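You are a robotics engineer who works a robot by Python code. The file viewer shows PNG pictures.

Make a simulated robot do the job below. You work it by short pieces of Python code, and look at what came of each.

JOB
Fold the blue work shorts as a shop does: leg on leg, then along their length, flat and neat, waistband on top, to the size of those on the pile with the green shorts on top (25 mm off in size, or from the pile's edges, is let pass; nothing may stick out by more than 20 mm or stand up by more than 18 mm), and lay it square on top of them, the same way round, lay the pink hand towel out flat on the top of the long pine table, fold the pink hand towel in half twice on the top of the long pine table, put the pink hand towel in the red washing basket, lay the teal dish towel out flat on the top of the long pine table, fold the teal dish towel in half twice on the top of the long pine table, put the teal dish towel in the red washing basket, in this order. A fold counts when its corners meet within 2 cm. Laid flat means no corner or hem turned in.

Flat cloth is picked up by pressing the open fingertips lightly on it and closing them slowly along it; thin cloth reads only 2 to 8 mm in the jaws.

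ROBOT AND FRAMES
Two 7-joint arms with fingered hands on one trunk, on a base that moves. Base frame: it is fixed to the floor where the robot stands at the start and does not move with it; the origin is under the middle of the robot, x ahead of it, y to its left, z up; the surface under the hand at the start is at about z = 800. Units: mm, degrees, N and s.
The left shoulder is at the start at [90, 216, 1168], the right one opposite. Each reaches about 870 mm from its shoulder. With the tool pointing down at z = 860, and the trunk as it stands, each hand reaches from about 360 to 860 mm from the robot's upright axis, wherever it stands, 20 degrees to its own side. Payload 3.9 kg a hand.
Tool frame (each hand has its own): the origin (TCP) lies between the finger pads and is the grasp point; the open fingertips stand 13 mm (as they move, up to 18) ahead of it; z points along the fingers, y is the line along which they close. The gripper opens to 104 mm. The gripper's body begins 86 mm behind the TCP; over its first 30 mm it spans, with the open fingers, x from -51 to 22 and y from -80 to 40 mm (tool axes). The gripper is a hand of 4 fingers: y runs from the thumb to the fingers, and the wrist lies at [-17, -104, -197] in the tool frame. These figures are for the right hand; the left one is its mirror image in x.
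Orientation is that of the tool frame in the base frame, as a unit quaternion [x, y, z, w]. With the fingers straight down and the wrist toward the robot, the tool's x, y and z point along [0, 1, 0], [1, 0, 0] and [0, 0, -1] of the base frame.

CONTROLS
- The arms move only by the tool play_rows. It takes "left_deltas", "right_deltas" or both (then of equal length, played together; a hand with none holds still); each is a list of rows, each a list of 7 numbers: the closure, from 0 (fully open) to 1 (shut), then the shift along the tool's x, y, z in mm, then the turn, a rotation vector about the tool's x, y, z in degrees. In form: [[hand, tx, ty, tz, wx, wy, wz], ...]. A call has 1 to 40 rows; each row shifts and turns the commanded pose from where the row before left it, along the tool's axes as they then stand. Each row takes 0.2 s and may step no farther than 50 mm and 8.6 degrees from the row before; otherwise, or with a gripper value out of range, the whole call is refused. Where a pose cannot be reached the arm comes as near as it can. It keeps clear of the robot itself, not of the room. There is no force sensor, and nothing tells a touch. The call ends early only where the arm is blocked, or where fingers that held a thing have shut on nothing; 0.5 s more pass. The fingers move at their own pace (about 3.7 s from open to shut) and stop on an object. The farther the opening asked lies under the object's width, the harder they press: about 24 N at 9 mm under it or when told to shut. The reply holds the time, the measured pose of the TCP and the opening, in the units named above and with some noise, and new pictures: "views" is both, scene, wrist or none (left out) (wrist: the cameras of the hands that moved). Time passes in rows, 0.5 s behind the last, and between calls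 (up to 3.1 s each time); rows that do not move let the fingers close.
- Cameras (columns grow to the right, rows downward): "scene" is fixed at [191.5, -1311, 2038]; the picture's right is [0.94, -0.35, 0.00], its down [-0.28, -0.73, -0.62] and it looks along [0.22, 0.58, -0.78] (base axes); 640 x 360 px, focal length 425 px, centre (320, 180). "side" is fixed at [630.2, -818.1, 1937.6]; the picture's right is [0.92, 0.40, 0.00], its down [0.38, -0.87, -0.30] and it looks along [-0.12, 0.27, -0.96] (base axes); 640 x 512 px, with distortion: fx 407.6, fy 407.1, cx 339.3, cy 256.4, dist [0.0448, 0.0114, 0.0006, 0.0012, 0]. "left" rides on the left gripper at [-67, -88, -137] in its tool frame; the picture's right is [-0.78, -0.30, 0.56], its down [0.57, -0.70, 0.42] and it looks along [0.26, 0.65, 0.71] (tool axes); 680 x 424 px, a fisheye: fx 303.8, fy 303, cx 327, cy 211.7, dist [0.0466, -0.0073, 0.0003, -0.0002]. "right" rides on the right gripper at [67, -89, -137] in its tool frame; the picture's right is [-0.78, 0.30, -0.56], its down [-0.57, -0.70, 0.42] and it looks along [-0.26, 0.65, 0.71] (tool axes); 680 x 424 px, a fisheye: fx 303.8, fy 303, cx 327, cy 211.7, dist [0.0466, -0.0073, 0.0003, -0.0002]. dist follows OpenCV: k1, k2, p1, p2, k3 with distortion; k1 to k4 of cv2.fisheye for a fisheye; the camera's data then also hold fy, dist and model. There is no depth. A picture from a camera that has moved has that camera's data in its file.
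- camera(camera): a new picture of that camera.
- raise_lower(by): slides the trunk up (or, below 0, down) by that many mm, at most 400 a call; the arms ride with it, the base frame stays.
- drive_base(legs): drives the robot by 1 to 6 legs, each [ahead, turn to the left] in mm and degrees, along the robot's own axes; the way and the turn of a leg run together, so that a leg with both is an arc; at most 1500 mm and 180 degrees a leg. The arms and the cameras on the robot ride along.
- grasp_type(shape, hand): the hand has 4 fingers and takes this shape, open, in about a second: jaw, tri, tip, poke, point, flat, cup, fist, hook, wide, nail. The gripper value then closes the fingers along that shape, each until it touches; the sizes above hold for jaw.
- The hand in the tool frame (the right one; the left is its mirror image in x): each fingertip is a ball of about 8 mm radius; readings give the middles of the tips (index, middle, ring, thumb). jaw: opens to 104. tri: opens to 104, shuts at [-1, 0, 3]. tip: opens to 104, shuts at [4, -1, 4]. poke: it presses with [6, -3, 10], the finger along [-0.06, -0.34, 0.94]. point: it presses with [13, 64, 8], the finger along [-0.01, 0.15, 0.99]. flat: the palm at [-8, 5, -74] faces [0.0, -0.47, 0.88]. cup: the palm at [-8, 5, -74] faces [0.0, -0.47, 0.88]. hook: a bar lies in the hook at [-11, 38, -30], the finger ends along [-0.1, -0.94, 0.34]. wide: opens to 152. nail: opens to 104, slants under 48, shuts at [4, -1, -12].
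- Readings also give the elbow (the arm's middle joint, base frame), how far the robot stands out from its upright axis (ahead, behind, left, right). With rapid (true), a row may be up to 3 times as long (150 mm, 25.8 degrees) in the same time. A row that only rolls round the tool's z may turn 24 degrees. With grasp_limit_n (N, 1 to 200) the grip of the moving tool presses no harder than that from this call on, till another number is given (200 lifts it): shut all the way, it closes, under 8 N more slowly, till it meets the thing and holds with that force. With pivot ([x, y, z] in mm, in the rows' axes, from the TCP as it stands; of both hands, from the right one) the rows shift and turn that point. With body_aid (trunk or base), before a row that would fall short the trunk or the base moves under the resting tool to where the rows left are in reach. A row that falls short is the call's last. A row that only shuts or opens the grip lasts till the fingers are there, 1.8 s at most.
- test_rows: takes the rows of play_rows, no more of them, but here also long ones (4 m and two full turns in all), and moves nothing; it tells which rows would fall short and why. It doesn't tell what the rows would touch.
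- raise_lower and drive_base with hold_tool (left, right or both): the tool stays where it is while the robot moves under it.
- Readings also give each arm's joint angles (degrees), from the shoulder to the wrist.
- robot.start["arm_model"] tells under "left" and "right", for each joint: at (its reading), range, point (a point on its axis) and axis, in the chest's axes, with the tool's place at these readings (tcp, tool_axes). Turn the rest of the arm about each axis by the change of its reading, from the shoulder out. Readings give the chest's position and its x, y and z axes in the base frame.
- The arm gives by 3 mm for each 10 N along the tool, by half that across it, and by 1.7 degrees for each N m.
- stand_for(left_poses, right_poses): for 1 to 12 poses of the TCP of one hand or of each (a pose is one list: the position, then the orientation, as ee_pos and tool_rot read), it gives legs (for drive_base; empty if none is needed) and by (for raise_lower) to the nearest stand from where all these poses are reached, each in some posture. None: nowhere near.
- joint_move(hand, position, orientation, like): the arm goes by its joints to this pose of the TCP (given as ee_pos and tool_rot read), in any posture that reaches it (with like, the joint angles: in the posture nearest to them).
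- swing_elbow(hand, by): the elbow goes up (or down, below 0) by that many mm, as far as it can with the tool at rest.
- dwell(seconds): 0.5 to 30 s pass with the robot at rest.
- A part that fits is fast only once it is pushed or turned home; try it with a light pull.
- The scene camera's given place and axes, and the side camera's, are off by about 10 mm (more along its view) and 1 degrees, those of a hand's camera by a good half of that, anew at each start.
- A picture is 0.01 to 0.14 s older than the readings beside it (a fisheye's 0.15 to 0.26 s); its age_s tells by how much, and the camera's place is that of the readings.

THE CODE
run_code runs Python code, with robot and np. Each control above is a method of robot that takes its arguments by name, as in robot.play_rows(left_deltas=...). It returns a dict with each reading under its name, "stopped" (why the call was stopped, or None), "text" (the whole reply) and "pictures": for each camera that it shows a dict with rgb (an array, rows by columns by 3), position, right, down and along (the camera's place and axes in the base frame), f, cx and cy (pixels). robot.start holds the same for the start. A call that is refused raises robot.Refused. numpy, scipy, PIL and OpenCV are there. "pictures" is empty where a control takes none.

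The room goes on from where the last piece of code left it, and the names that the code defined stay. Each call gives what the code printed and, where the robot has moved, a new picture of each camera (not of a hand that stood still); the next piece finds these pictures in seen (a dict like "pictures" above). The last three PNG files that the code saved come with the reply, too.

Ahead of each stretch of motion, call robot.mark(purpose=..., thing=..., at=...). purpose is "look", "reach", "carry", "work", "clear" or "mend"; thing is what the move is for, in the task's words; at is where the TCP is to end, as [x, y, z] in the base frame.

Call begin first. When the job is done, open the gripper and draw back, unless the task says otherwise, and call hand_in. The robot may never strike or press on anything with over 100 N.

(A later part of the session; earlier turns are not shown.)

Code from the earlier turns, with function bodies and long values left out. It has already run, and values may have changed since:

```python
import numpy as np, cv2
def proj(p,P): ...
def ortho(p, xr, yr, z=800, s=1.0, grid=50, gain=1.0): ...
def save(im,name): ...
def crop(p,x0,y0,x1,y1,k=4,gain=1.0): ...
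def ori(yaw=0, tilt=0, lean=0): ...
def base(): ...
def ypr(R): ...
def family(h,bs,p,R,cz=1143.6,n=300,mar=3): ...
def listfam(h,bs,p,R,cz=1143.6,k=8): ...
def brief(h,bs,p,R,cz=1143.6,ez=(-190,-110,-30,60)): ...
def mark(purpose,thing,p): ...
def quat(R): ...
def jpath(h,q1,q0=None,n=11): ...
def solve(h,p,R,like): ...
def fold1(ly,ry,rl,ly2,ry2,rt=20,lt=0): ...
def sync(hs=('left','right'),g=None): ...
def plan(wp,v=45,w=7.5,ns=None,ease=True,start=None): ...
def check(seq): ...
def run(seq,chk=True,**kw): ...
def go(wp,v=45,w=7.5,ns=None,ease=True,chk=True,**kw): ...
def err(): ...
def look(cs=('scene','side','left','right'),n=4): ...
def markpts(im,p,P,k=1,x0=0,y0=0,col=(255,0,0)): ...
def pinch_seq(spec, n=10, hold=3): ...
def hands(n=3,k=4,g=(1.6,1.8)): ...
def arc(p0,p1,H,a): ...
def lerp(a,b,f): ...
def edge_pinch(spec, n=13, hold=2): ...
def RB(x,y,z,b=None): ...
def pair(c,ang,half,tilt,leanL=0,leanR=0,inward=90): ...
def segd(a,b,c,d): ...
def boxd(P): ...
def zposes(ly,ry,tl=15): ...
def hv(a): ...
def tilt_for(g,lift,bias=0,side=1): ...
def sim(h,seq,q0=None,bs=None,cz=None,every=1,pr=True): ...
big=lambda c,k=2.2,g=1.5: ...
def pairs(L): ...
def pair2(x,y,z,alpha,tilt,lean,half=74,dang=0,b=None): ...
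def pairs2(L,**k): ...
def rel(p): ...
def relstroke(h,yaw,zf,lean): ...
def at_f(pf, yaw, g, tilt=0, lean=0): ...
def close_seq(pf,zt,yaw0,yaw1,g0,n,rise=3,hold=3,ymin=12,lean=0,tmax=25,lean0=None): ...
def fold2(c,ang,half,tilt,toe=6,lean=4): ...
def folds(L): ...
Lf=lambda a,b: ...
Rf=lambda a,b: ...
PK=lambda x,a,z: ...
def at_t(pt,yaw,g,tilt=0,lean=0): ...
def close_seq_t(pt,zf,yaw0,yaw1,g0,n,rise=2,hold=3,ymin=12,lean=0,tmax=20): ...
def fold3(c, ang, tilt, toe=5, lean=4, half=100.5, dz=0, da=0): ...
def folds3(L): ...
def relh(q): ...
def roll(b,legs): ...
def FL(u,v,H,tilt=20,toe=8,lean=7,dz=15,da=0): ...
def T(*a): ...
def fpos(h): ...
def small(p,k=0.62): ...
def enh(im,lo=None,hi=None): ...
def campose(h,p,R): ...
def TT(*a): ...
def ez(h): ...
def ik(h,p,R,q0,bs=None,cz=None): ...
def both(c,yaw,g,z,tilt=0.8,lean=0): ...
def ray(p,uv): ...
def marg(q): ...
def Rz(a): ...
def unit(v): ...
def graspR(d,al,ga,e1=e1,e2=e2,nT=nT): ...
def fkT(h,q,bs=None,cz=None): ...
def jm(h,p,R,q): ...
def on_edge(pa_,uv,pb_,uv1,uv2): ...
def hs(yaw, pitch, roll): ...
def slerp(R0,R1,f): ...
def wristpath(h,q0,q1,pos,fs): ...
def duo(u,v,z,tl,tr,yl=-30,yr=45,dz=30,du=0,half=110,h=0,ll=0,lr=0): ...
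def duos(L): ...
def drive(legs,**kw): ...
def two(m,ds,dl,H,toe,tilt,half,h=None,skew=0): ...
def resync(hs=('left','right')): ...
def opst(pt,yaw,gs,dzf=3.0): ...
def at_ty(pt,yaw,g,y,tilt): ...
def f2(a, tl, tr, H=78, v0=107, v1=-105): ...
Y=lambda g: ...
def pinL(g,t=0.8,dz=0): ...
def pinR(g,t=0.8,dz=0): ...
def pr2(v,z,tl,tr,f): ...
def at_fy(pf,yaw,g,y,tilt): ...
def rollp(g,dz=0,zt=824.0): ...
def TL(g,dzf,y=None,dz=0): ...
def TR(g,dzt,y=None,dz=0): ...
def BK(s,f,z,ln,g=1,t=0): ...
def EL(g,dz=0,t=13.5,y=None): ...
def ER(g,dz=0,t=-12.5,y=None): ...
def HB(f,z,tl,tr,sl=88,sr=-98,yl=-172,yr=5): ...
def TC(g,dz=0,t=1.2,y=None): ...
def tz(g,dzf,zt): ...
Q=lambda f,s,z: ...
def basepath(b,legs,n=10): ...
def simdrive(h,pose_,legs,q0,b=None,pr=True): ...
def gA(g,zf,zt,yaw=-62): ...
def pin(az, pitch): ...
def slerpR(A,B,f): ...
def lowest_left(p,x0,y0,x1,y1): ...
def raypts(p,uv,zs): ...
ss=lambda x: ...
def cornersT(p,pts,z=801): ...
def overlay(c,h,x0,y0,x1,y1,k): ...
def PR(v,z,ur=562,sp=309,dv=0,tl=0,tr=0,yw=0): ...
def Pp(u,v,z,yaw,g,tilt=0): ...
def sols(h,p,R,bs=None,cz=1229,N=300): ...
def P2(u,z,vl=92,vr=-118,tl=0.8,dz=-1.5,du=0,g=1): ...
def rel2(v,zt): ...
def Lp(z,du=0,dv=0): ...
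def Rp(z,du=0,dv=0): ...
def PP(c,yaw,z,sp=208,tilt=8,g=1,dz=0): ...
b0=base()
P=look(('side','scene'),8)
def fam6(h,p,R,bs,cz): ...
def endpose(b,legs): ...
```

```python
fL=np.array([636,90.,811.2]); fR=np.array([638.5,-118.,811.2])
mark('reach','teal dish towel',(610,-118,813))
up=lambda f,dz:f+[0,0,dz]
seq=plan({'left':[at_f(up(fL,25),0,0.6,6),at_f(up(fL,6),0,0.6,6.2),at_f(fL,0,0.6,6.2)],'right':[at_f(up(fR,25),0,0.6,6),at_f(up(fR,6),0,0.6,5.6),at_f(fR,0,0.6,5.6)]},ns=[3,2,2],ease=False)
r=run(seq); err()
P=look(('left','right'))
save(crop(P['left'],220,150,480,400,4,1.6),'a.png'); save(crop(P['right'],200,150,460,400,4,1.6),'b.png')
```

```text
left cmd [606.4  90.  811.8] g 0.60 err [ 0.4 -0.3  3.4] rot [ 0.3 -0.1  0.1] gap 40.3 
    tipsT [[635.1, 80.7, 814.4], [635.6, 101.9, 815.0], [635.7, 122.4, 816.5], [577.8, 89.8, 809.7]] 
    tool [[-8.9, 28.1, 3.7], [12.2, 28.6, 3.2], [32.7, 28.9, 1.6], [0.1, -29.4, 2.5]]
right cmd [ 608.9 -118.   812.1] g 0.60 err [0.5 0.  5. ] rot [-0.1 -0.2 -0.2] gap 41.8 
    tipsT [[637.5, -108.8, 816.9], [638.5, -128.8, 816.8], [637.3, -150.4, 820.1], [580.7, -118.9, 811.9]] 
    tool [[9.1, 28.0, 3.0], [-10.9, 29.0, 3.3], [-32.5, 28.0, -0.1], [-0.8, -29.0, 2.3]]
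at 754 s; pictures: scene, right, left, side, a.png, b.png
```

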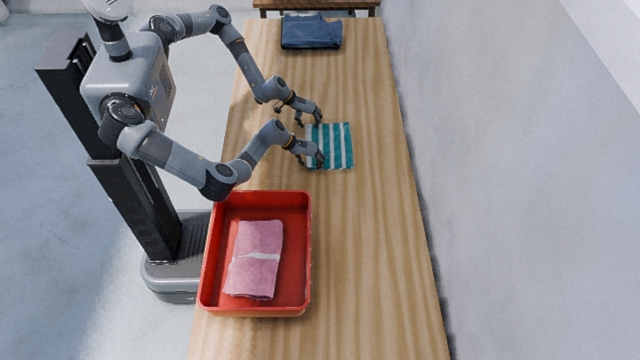

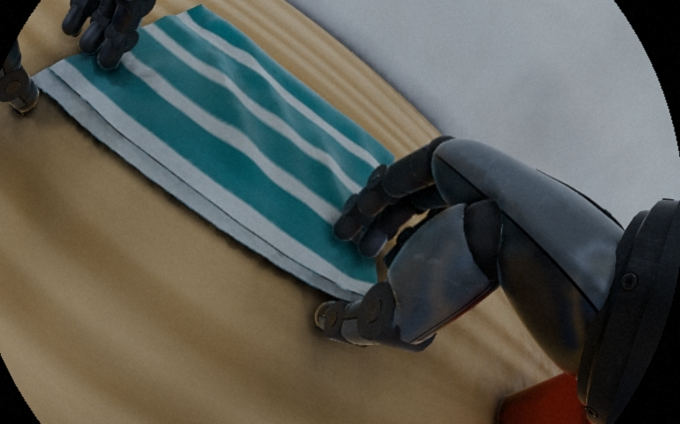

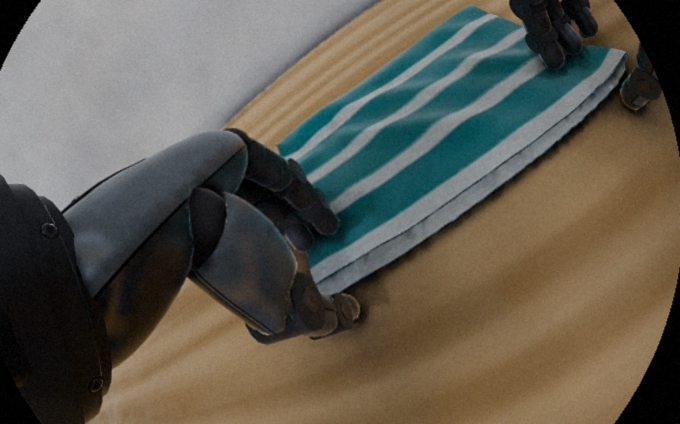

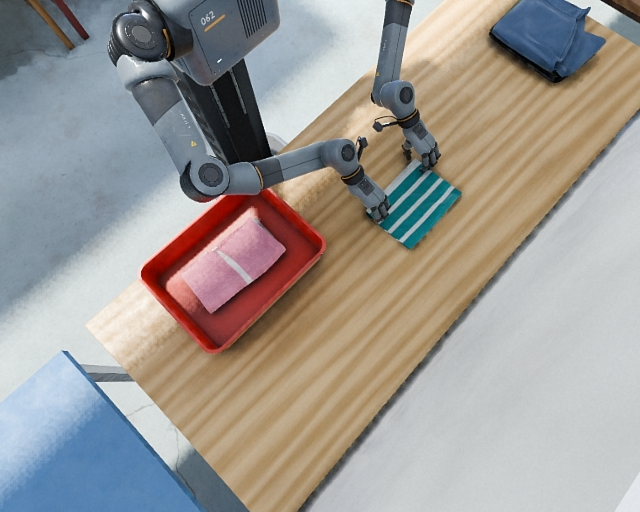

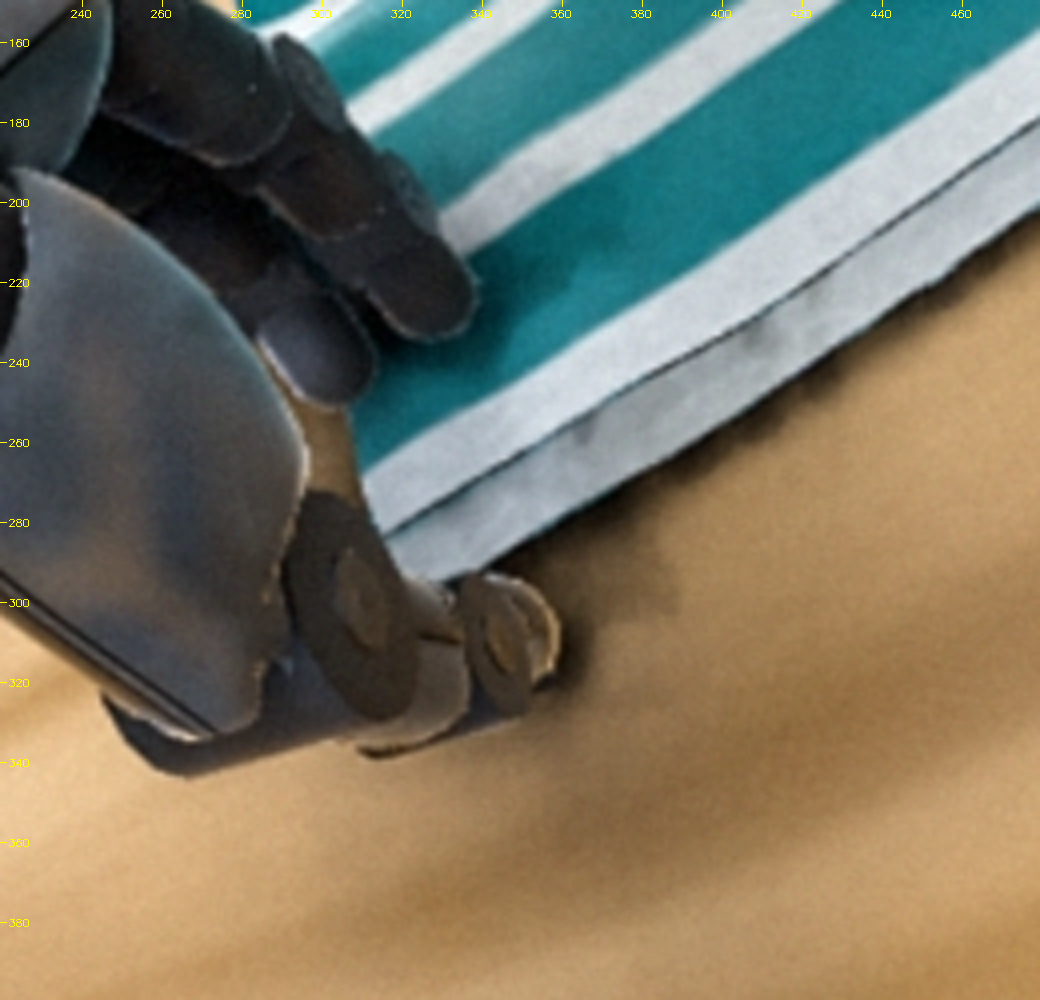

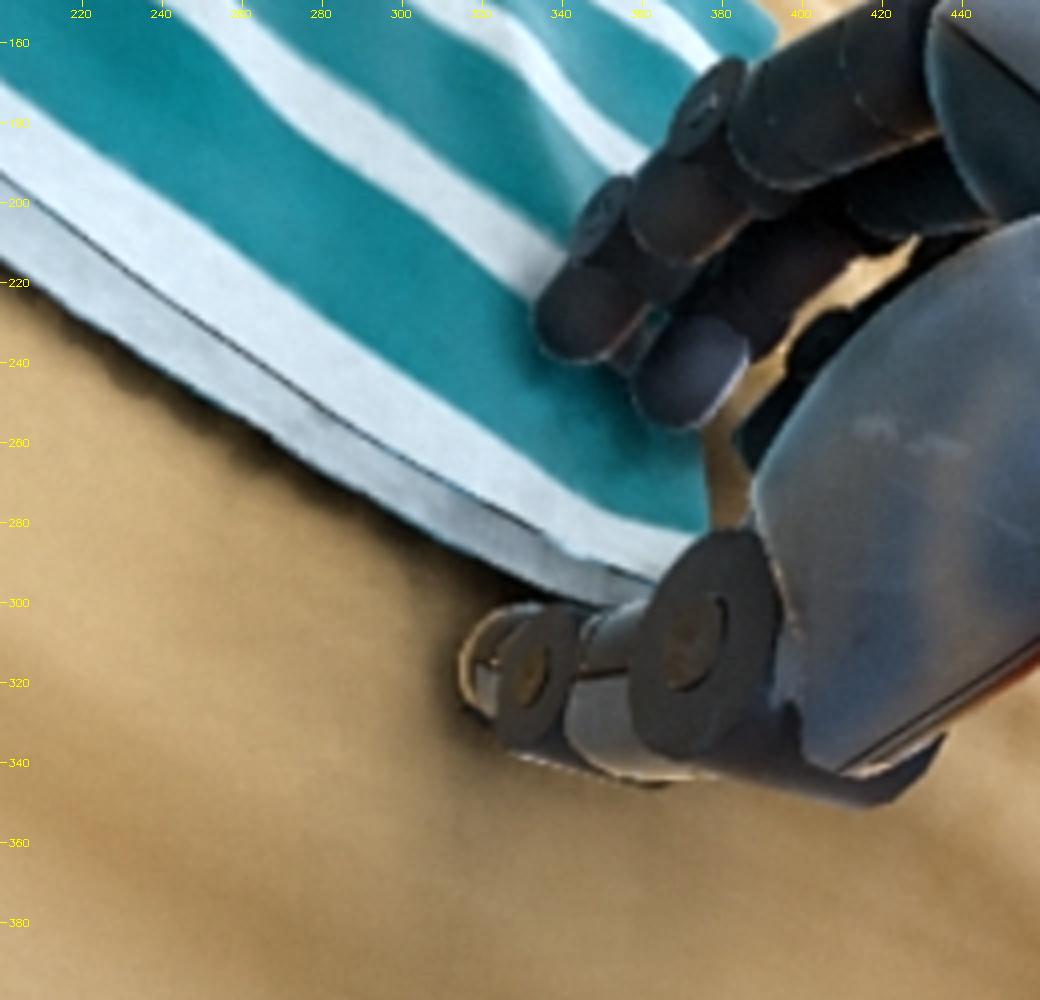

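```python
def scoop(pf,zt,g0=0.6,n=10,ymin=12):
    out=[]
    for i in range(0,n+1):
        g=g0+(1-g0)*i/n; y=max(60-51*g,ymin); p=np.array(pf,float); p[2]+=1.5*np.clip((g-0.8)/0.2,0,1)
        t=np.degrees(np.arcsin((p[2]-zt+0.8)/(2*y)))
        out.append(at_fy(p,0,g,y,t))
    return out+[out[-1]]*3
seq={'left':scoop((636,90,810.6),807.9),'right':scoop((638.5,-118,811.3),809.1)}
mark('reach','teal dish towel',(627,-118,815))
r=run(seq,grasp_limit_n=15); err()
P=look()
save(crop(P['left'],0,0,680,424,1.5,1.6),'a.png'); save(crop(P['right'],0,0,680,424,1.5,1.6),'b.png'); save(ortho(P['side'],(560,820),(-180,160),806,2.8,20,1.2),'c.png')
```

```text
left cmd [623.5  90.  813.3] g 1.00 err [-0.5 -0.1  0.8] rot [ 0.2 -0.2 -0.3] gap 7.0 
    tipsT [[634.5, 82.5, 812.2], [632.3, 101.1, 813.5], [628.2, 120.0, 815.1], [619.8, 88.7, 813.6]] 
    tool [[-7.5, 10.8, 4.2], [11.1, 9.0, 2.5], [30.0, 5.4, 0.0], [-1.2, -3.3, -0.2]]
right cmd [ 626.  -118.   814.3] g 1.00 err [-0.4  0.4  1.4] rot [ 0.1 -0.1 -0.2] gap 7.0 
    tipsT [[636.4, -109.7, 814.1], [638.4, -128.2, 814.8], [631.9, -148.0, 816.2], [620.3, -116.9, 813.6]] 
    tool [[7.9, 10.3, 3.6], [-10.6, 12.3, 3.3], [-30.4, 6.1, 0.7], [0.7, -5.6, 1.1]]
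at 758 s; pictures: scene, right, left, side, a.png, b.png, c.png
```

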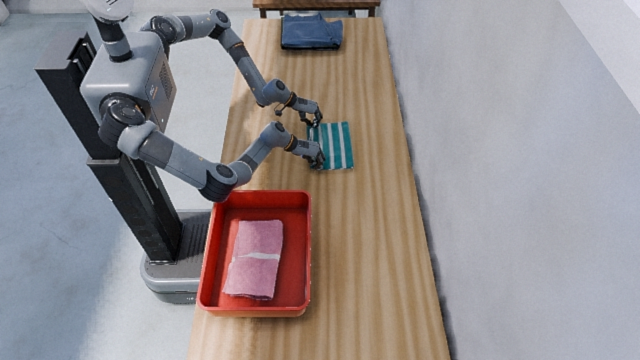

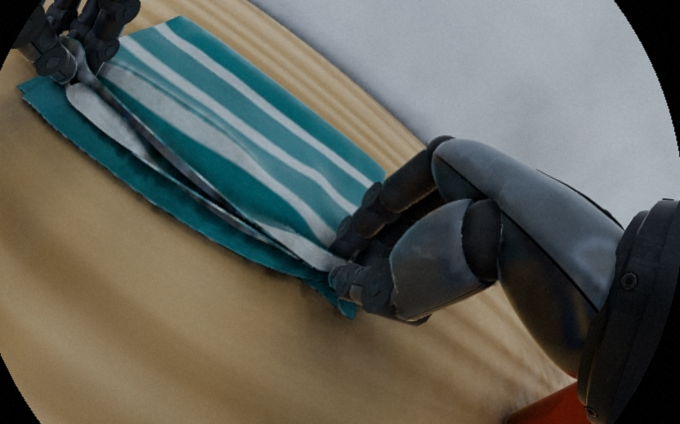

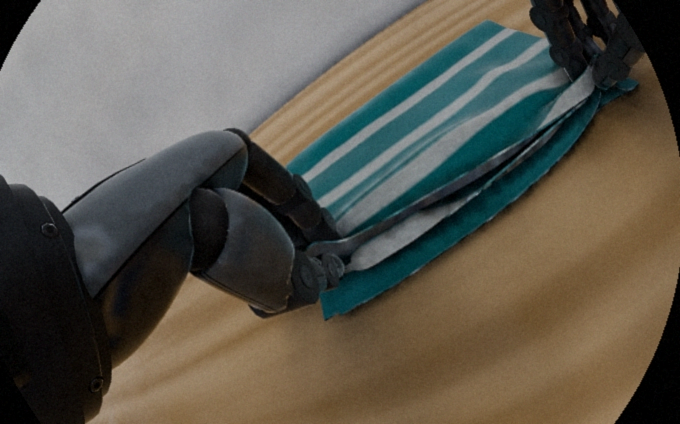

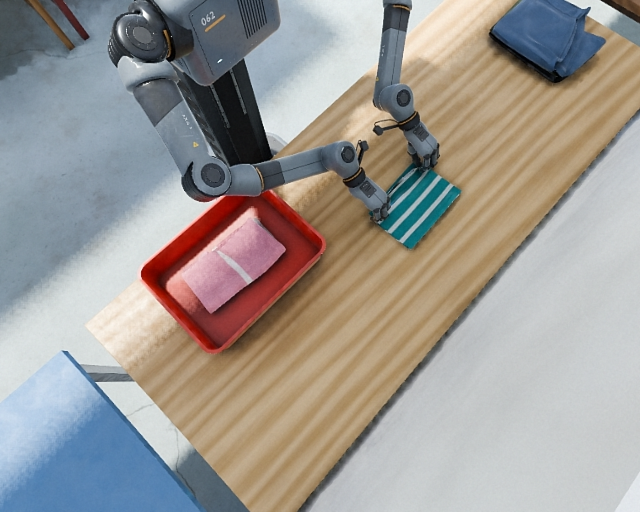

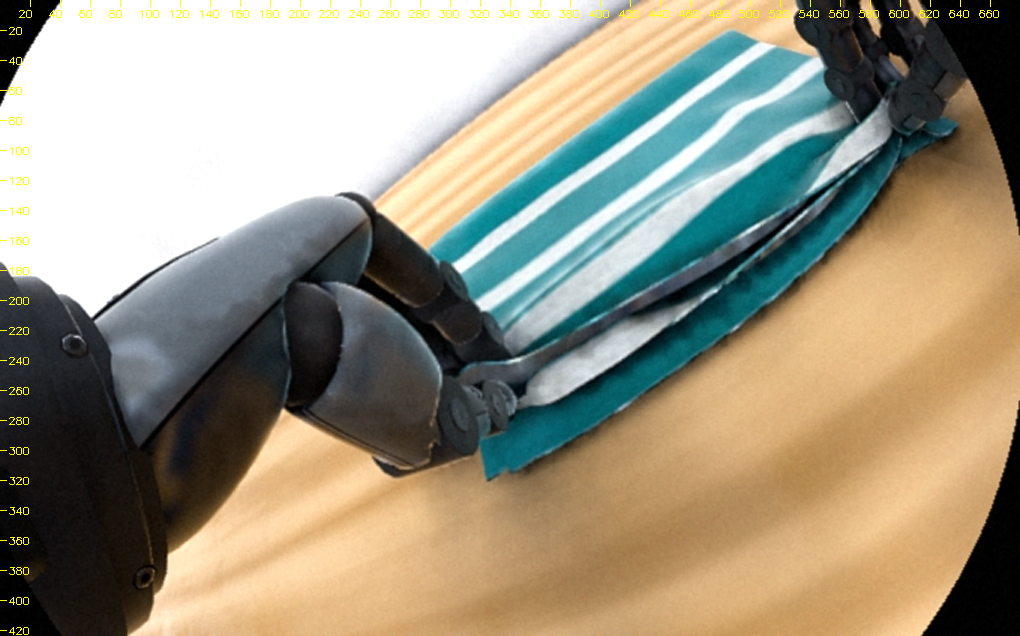

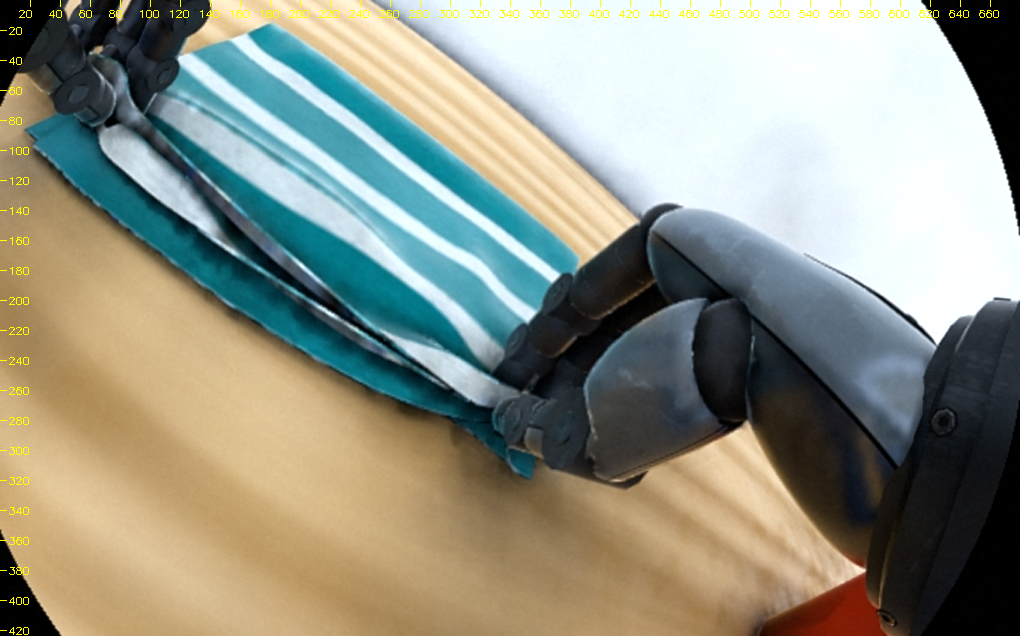

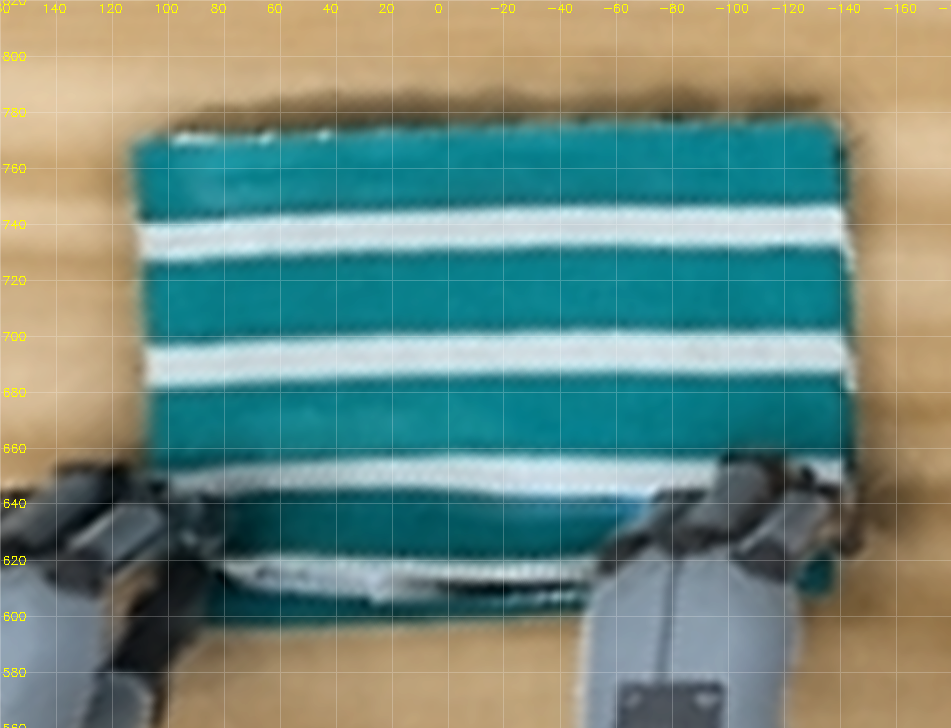

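```python
P=look(('left','right'),8); PE=P
save(ortho(P['left'],(570,680),(20,140),802,8,10,1.6),'a.png'); save(crop(P['right'],5,25,135,135,8,1.8),'b.png'); save(crop(P['right'],270,220,390,330,8,1.8),'c.png')
```

```text
at 758 s; pictures: a.png, b.png, c.png
```

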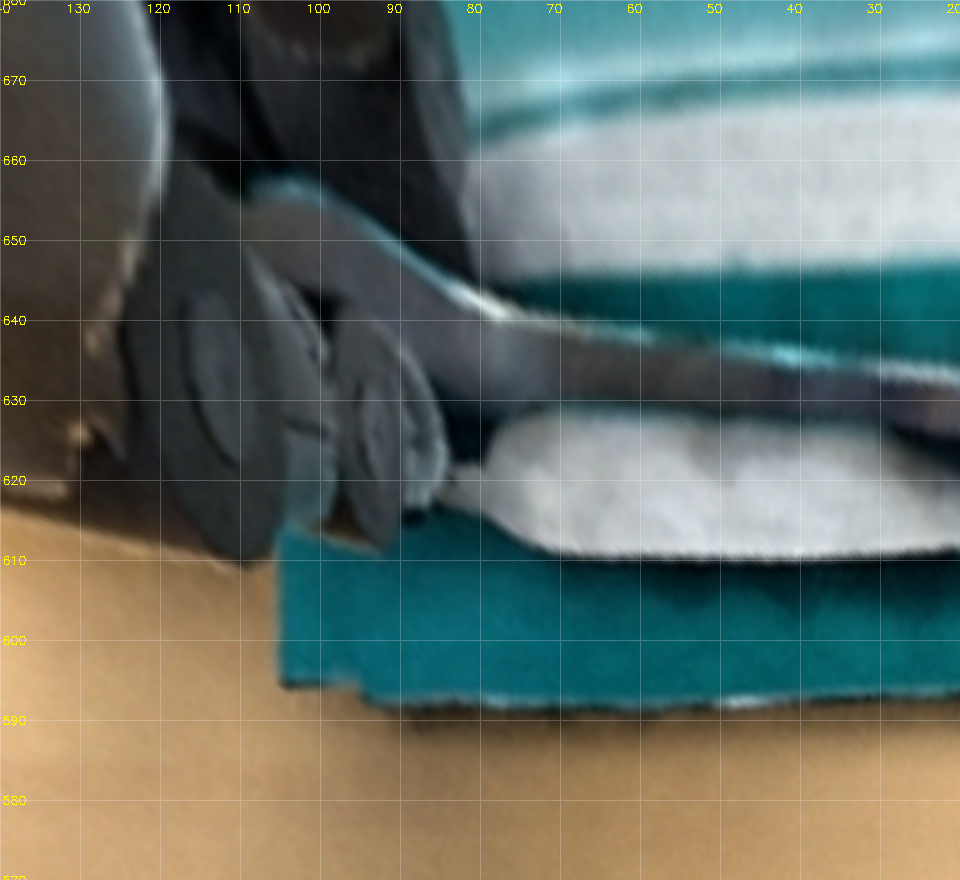

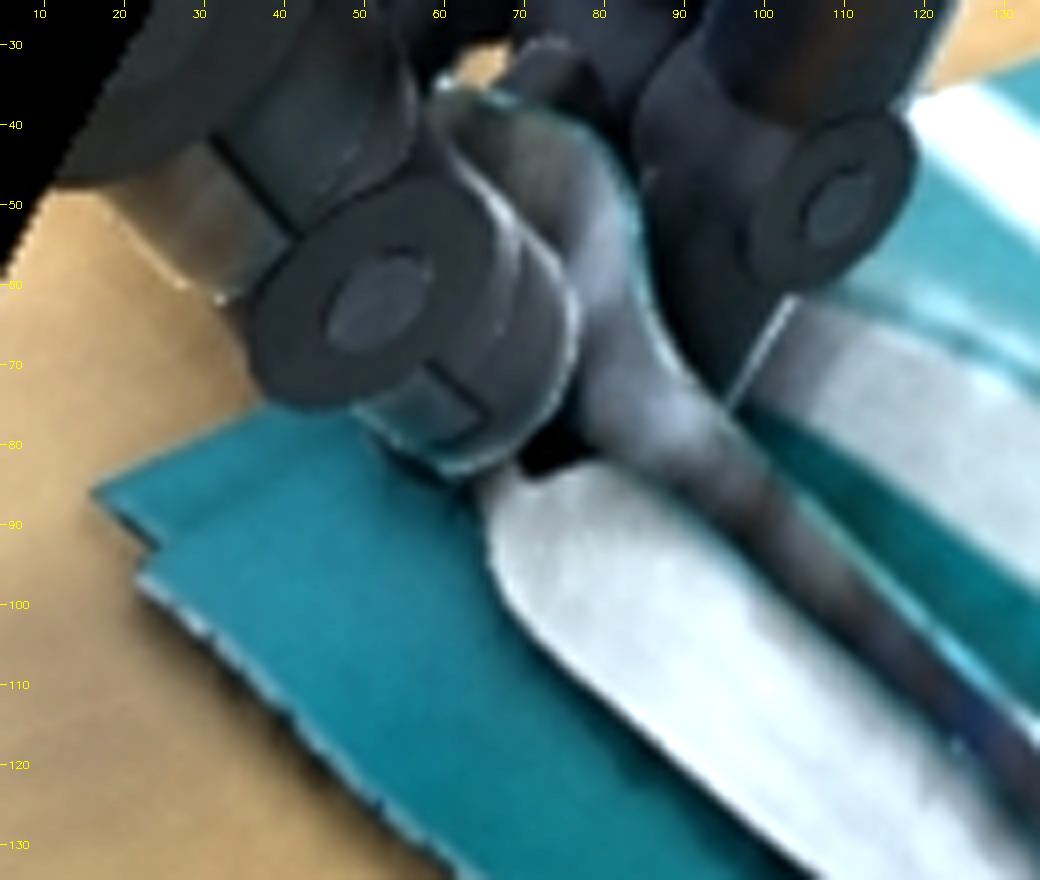

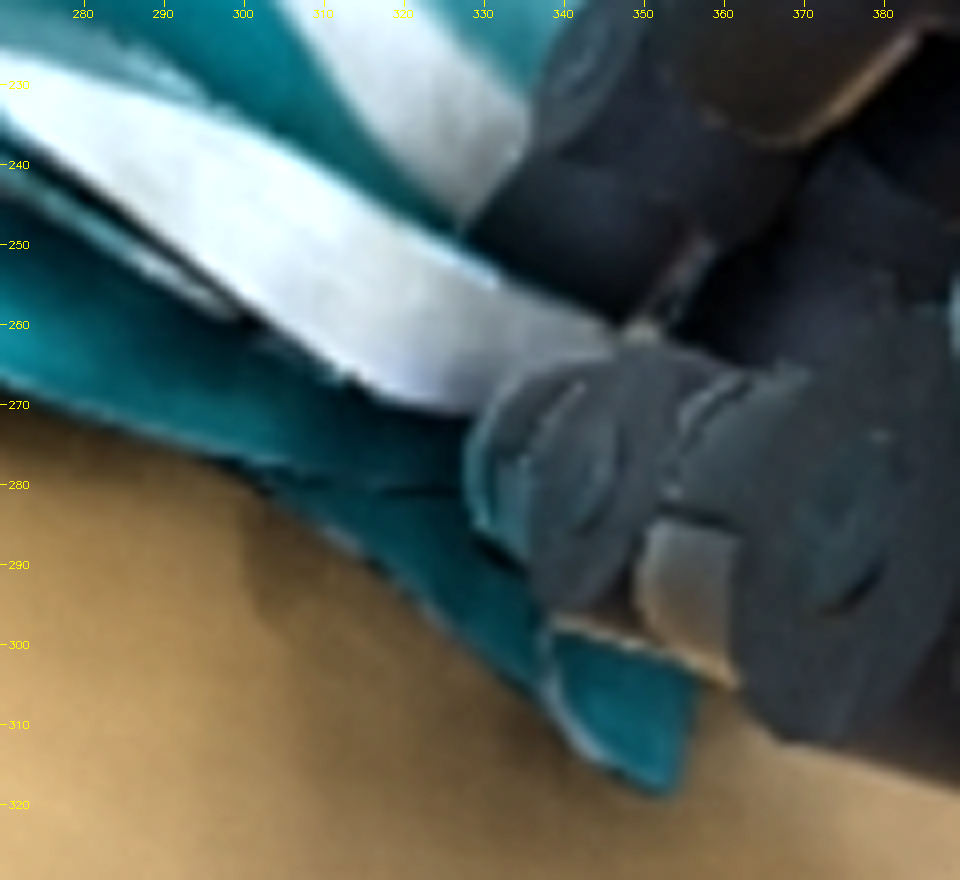

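```python
save(crop(P['left'],290,220,420,330,8,1.8),'a.png'); save(crop(P['left'],530,40,660,150,8,1.8),'b.png'); save(ortho(P['right'],(570,680),(-170,-50),805,8,10,1.6),'c.png')
```

```text
at 758 s; pictures: a.png, b.png, c.png
```

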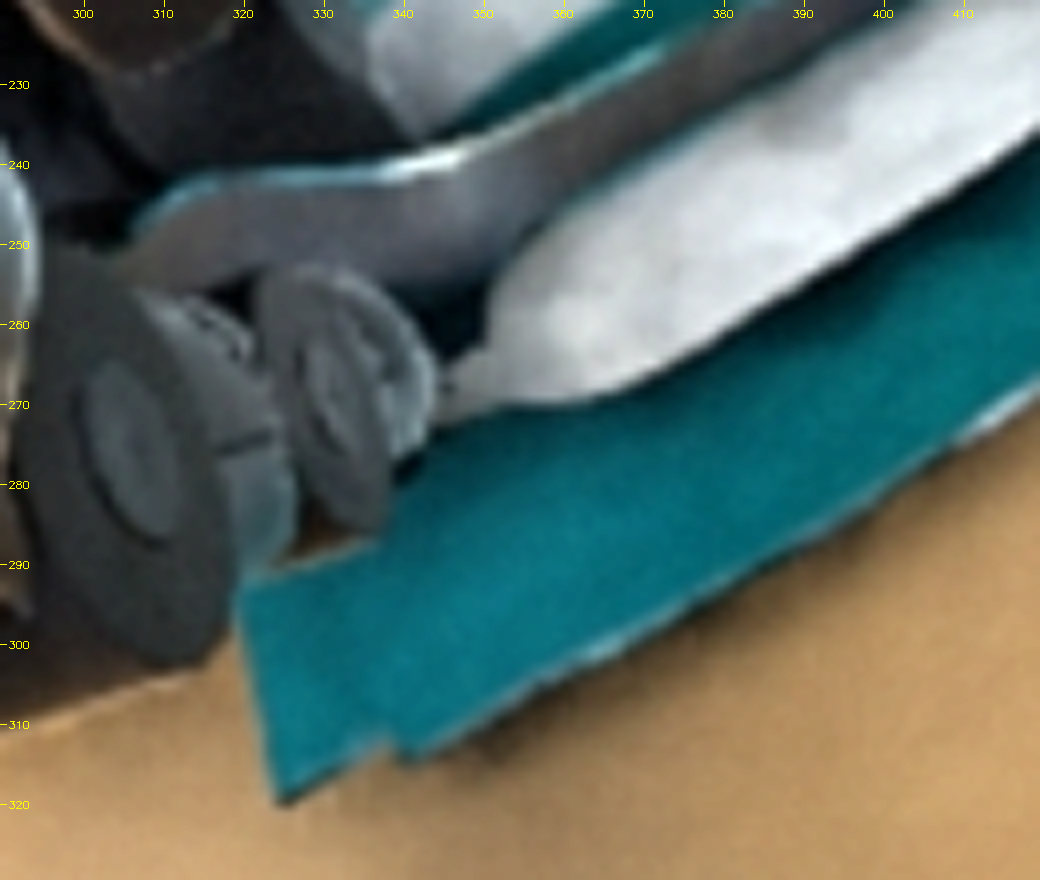

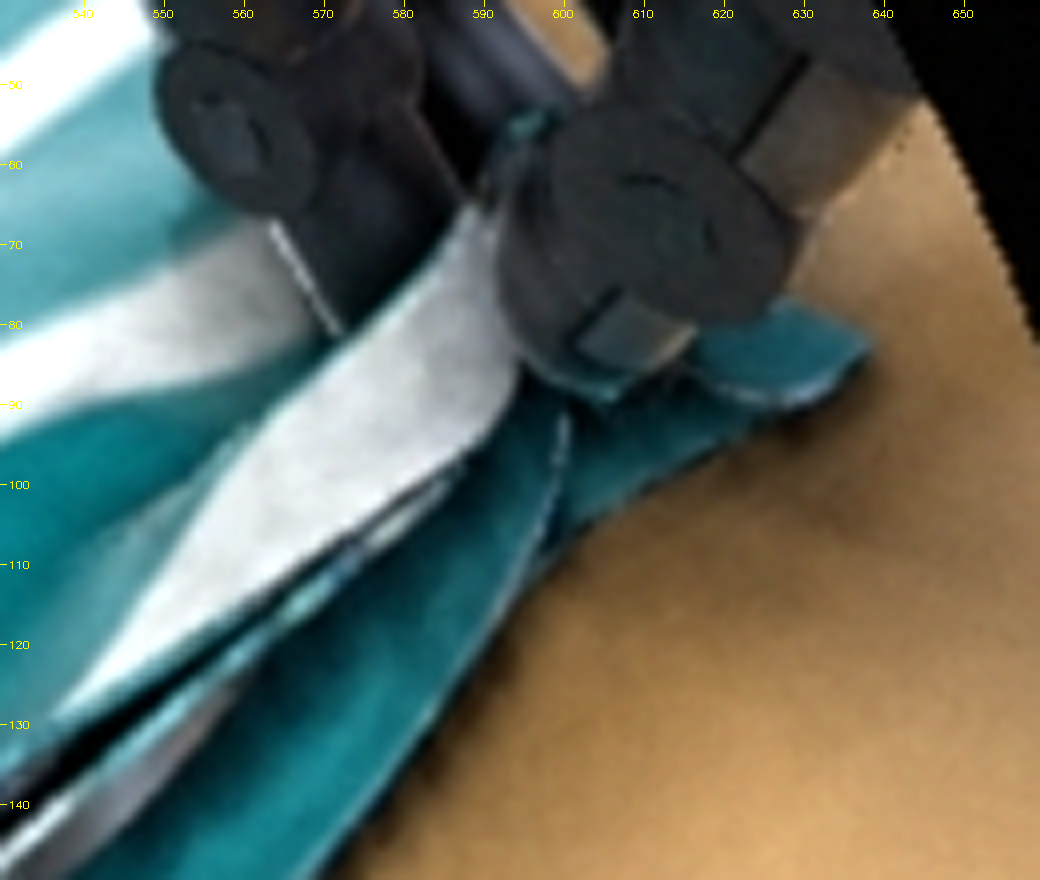

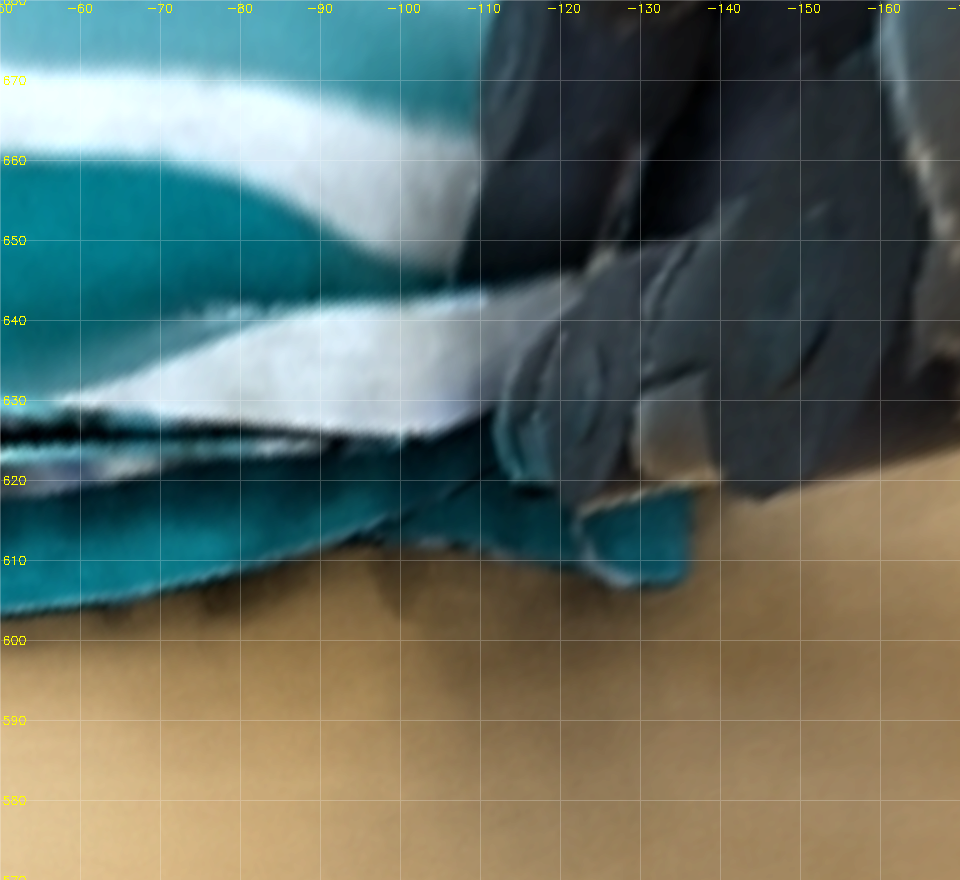

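```python
def ft(uf,zf,ut,zt,v,g):
    # pose with finger tips at (uf,zf) and thumb tip at (ut,zt)
    y=np.hypot(uf-ut,zf-zt)/2; t=np.degrees(np.arctan2(zf-zt+0.8,uf-ut)); R=ori(0,t,0)
    return (np.array([(uf+ut)/2,v,(zf+zt)/2])-R@[0,0,3.4],R,g)
G=lambda d:(60-d/2)/51
def regrip(uf,zf,ut,zt,v,zt2):
    d=uf-ut; out=[]
    for g,dd in ((0.95,24),(0.91,26),(max(G(d),0.87),min(d,30)),(G(d),d),(G(d),d)):
        out.append(ft(uf,zf+(1 if dd<28 else 0),uf-dd,zt,v,g))
    for dd,dz in ((d,4),(d+(59-d)*0.2,7),(d+(59-d)*0.4,8),(d+(59-d)*0.6,8),(d+(59-d)*0.8,8),(59,7),(59,4),(59,0)):
        out.append(ft(ut+dd,zf+dz,ut,zt2,v,G(dd)))
    return out
seq={'left':regrip(636,811,599,810,90,808.6),'right':regrip(638.5,811.5,605,810.5,-118,809.4)}
for h in seq: print([(np.round(p,1).tolist(),round(float(ypr(R)[1]),1),round(g,2)) for p,R,g in seq[h]])
mark('mend','teal dish towel',(634,-118,814))
r=run(seq); err()
P=look()
save(crop(P['left'],0,0,680,424,1.5,1.6),'a.png'); save(crop(P['right'],0,0,680,424,1.5,1.6),'b.png'); save(ortho(P['side'],(560,820),(-180,160),806,2.8,20,1.2),'c.png')
```

```text
[([623.6, 90.0, 814.4], 6.7, 0.95), ([622.6, 90.0, 814.4], 6.1, 0.91), ([620.8, 90.0, 813.9], 3.4, 0.87), ([617.3, 90.0, 813.9], 2.8, 0.81), ([617.3, 90.0, 813.9], 2.8, 0.81), ([616.9, 90.0, 815.1], 11.0, 0.81), ([618.9, 90.0, 816.6], 13.8, 0.77), ([621.1, 90.0, 817.1], 13.7, 0.73), ([623.4, 90.0, 817.1], 12.6, 0.68), ([625.6, 90.0, 817.1], 11.6, 0.64), ([627.9, 90.0, 816.7], 9.8, 0.6), ([628.1, 90.0, 815.2], 7.0, 0.6), ([628.3, 90.0, 813.2], 3.1, 0.6)]
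[([626.1, -118.0, 814.9], 6.7, 0.95), ([625.1, -118.0, 814.9], 6.1, 0.91), ([623.3, -118.0, 814.4], 3.4, 0.87), ([621.6, -118.0, 814.4], 3.1, 0.85), ([621.6, -118.0, 814.4], 3.1, 0.85), ([621.1, -118.0, 815.8], 11.6, 0.85), ([623.5, -118.0, 817.2], 14.4, 0.8), ([626.0, -118.0, 817.7], 14.0, 0.75), ([628.7, -118.0, 817.8], 12.6, 0.7), ([631.3, -118.0, 817.8], 11.4, 0.65), ([633.9, -118.0, 817.3], 9.5, 0.6), ([634.1, -118.0, 815.8], 6.7, 0.6), ([634.3, -118.0, 813.8], 2.8, 0.6)]
left cmd [628.3  90.  813.2] g 0.60 err [-1.   0.6  1. ] rot [-0.1  0.2 -0. ] gap 43.5 
    tipsT [[656.1, 82.1, 812.4], [655.3, 101.4, 812.6], [655.5, 122.7, 816.2], [595.4, 90.5, 809.3]] 
    tool [[-8.5, 28.6, 3.4], [10.8, 27.8, 3.2], [32.1, 28.2, -0.3], [-0.1, -32.2, 3.1]]
right cmd [ 634.3 -118.   813.8] g 0.60 err [ 0.2 -0.2  3.4] rot [0.4 0.1 0.1] gap 42.6 
    tipsT [[661.4, -110.0, 814.1], [661.4, -128.9, 813.9], [659.5, -149.8, 818.2], [602.3, -117.8, 813.0]] 
    tool [[8.2, 26.7, 4.3], [-10.7, 26.7, 4.4], [-31.6, 25.1, 0.0], [0.3, -32.4, 2.8]]
at 762 s; pictures: scene, right, left, side, a.png, b.png, c.png
```

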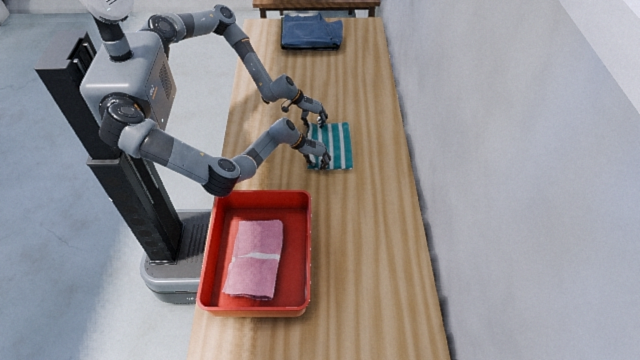

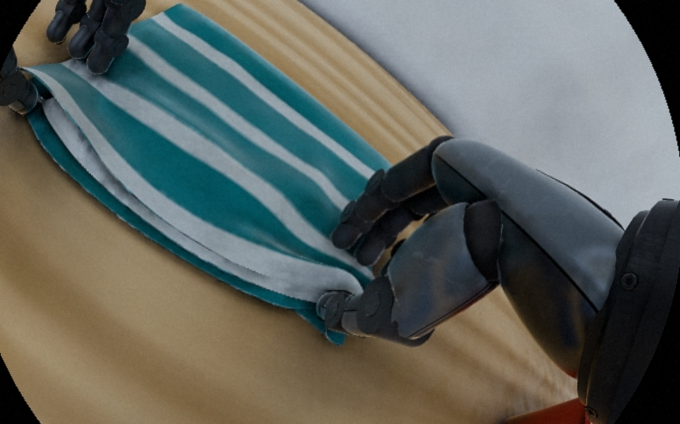

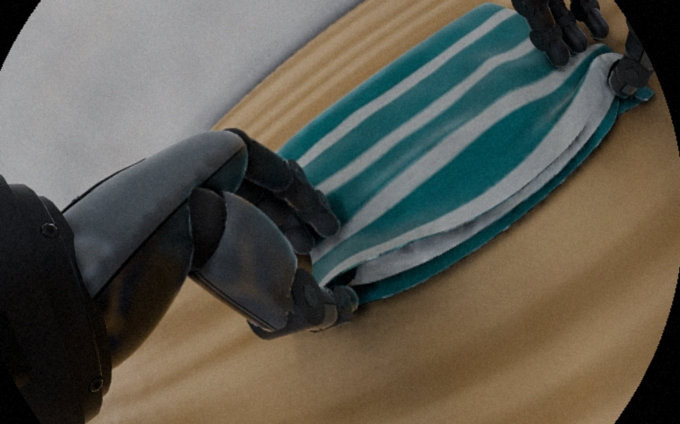

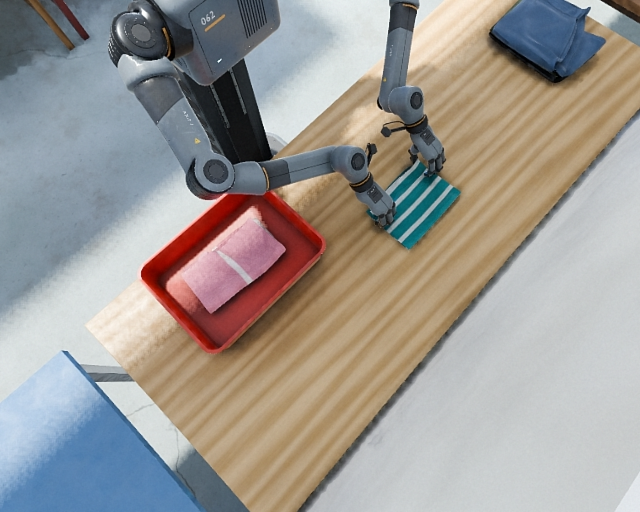

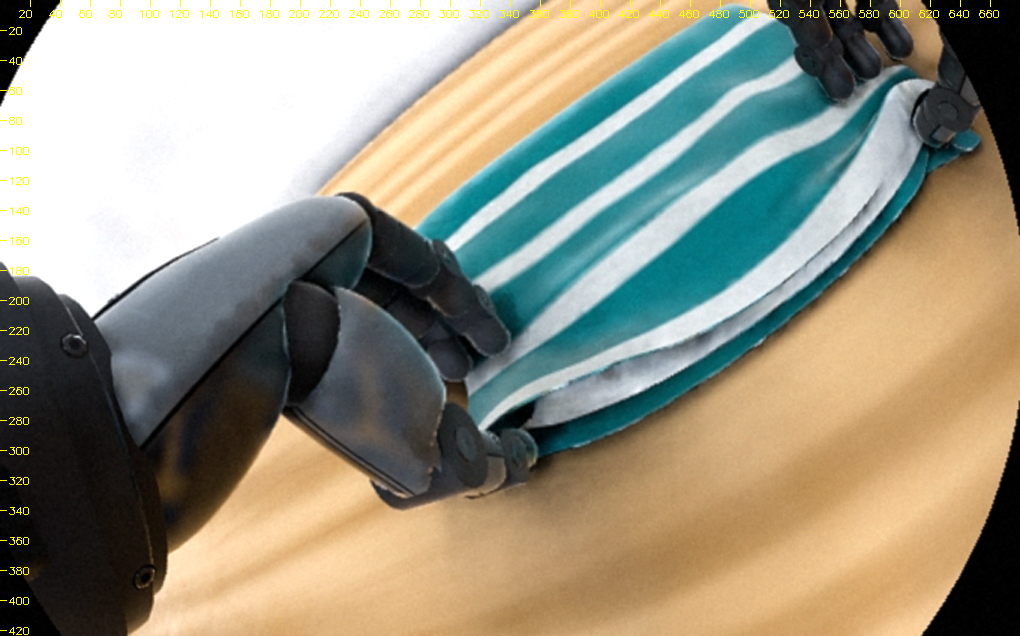

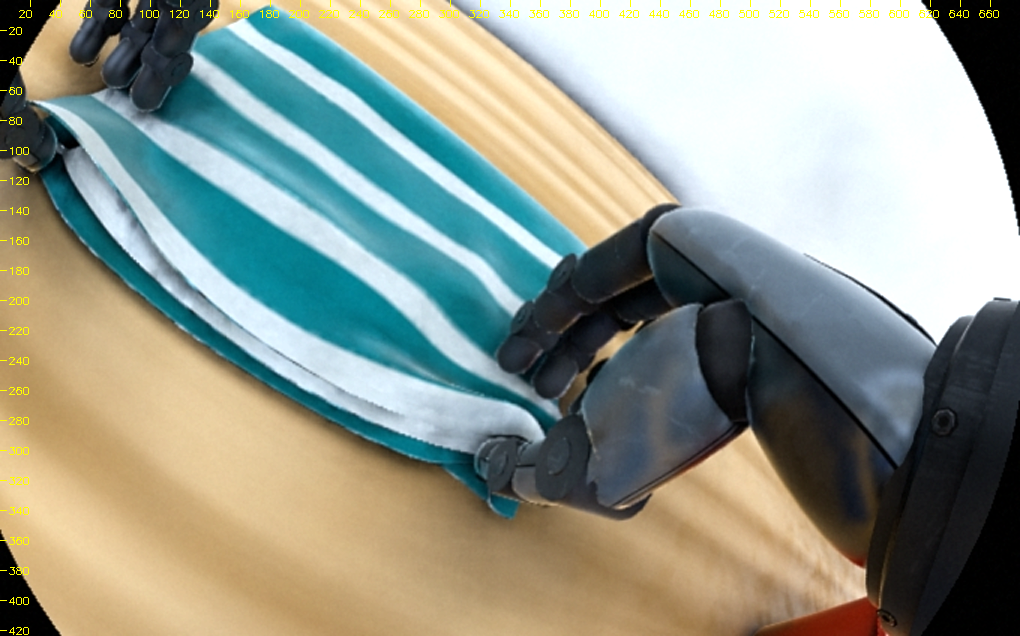

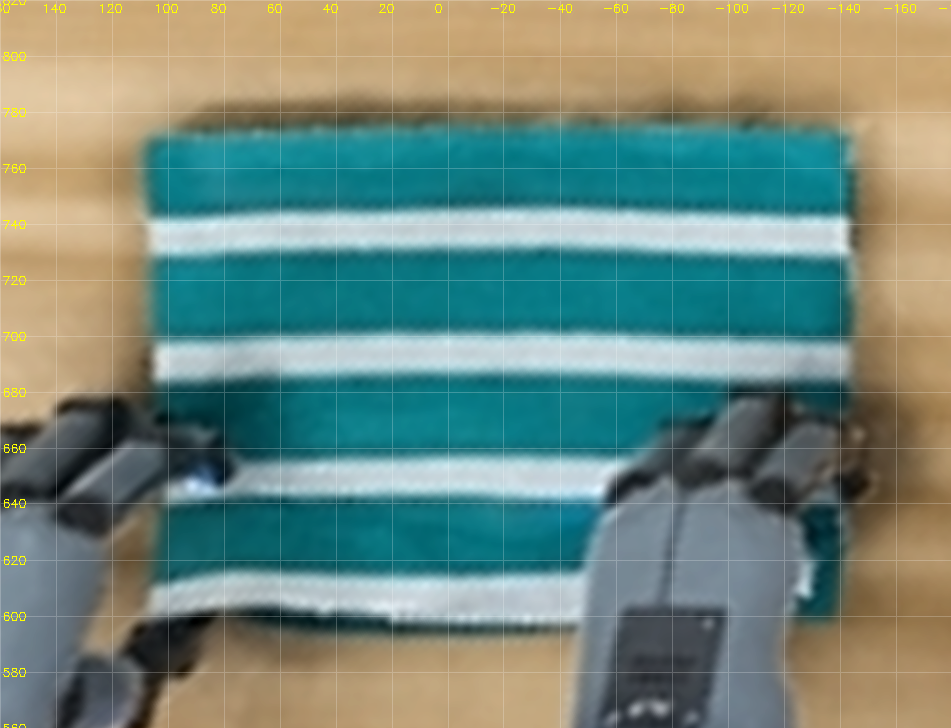

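```python
P=look(('left','right'),8)
save(crop(P['left'],290,240,410,350,8,1.8),'a.png'); save(crop(P['right'],0,50,110,160,9,1.8),'b.png'); save(crop(P['left'],570,35,680,145,9,1.8),'c.png')
print(proj(P['left'],np.array([595.4,90.5,801.5])), proj(P['left'],np.array([592,94.5,802])))
```

```text
[352.8 314.1] [348.3 322.5]
at 762 s; pictures: a.png, b.png, c.png
```

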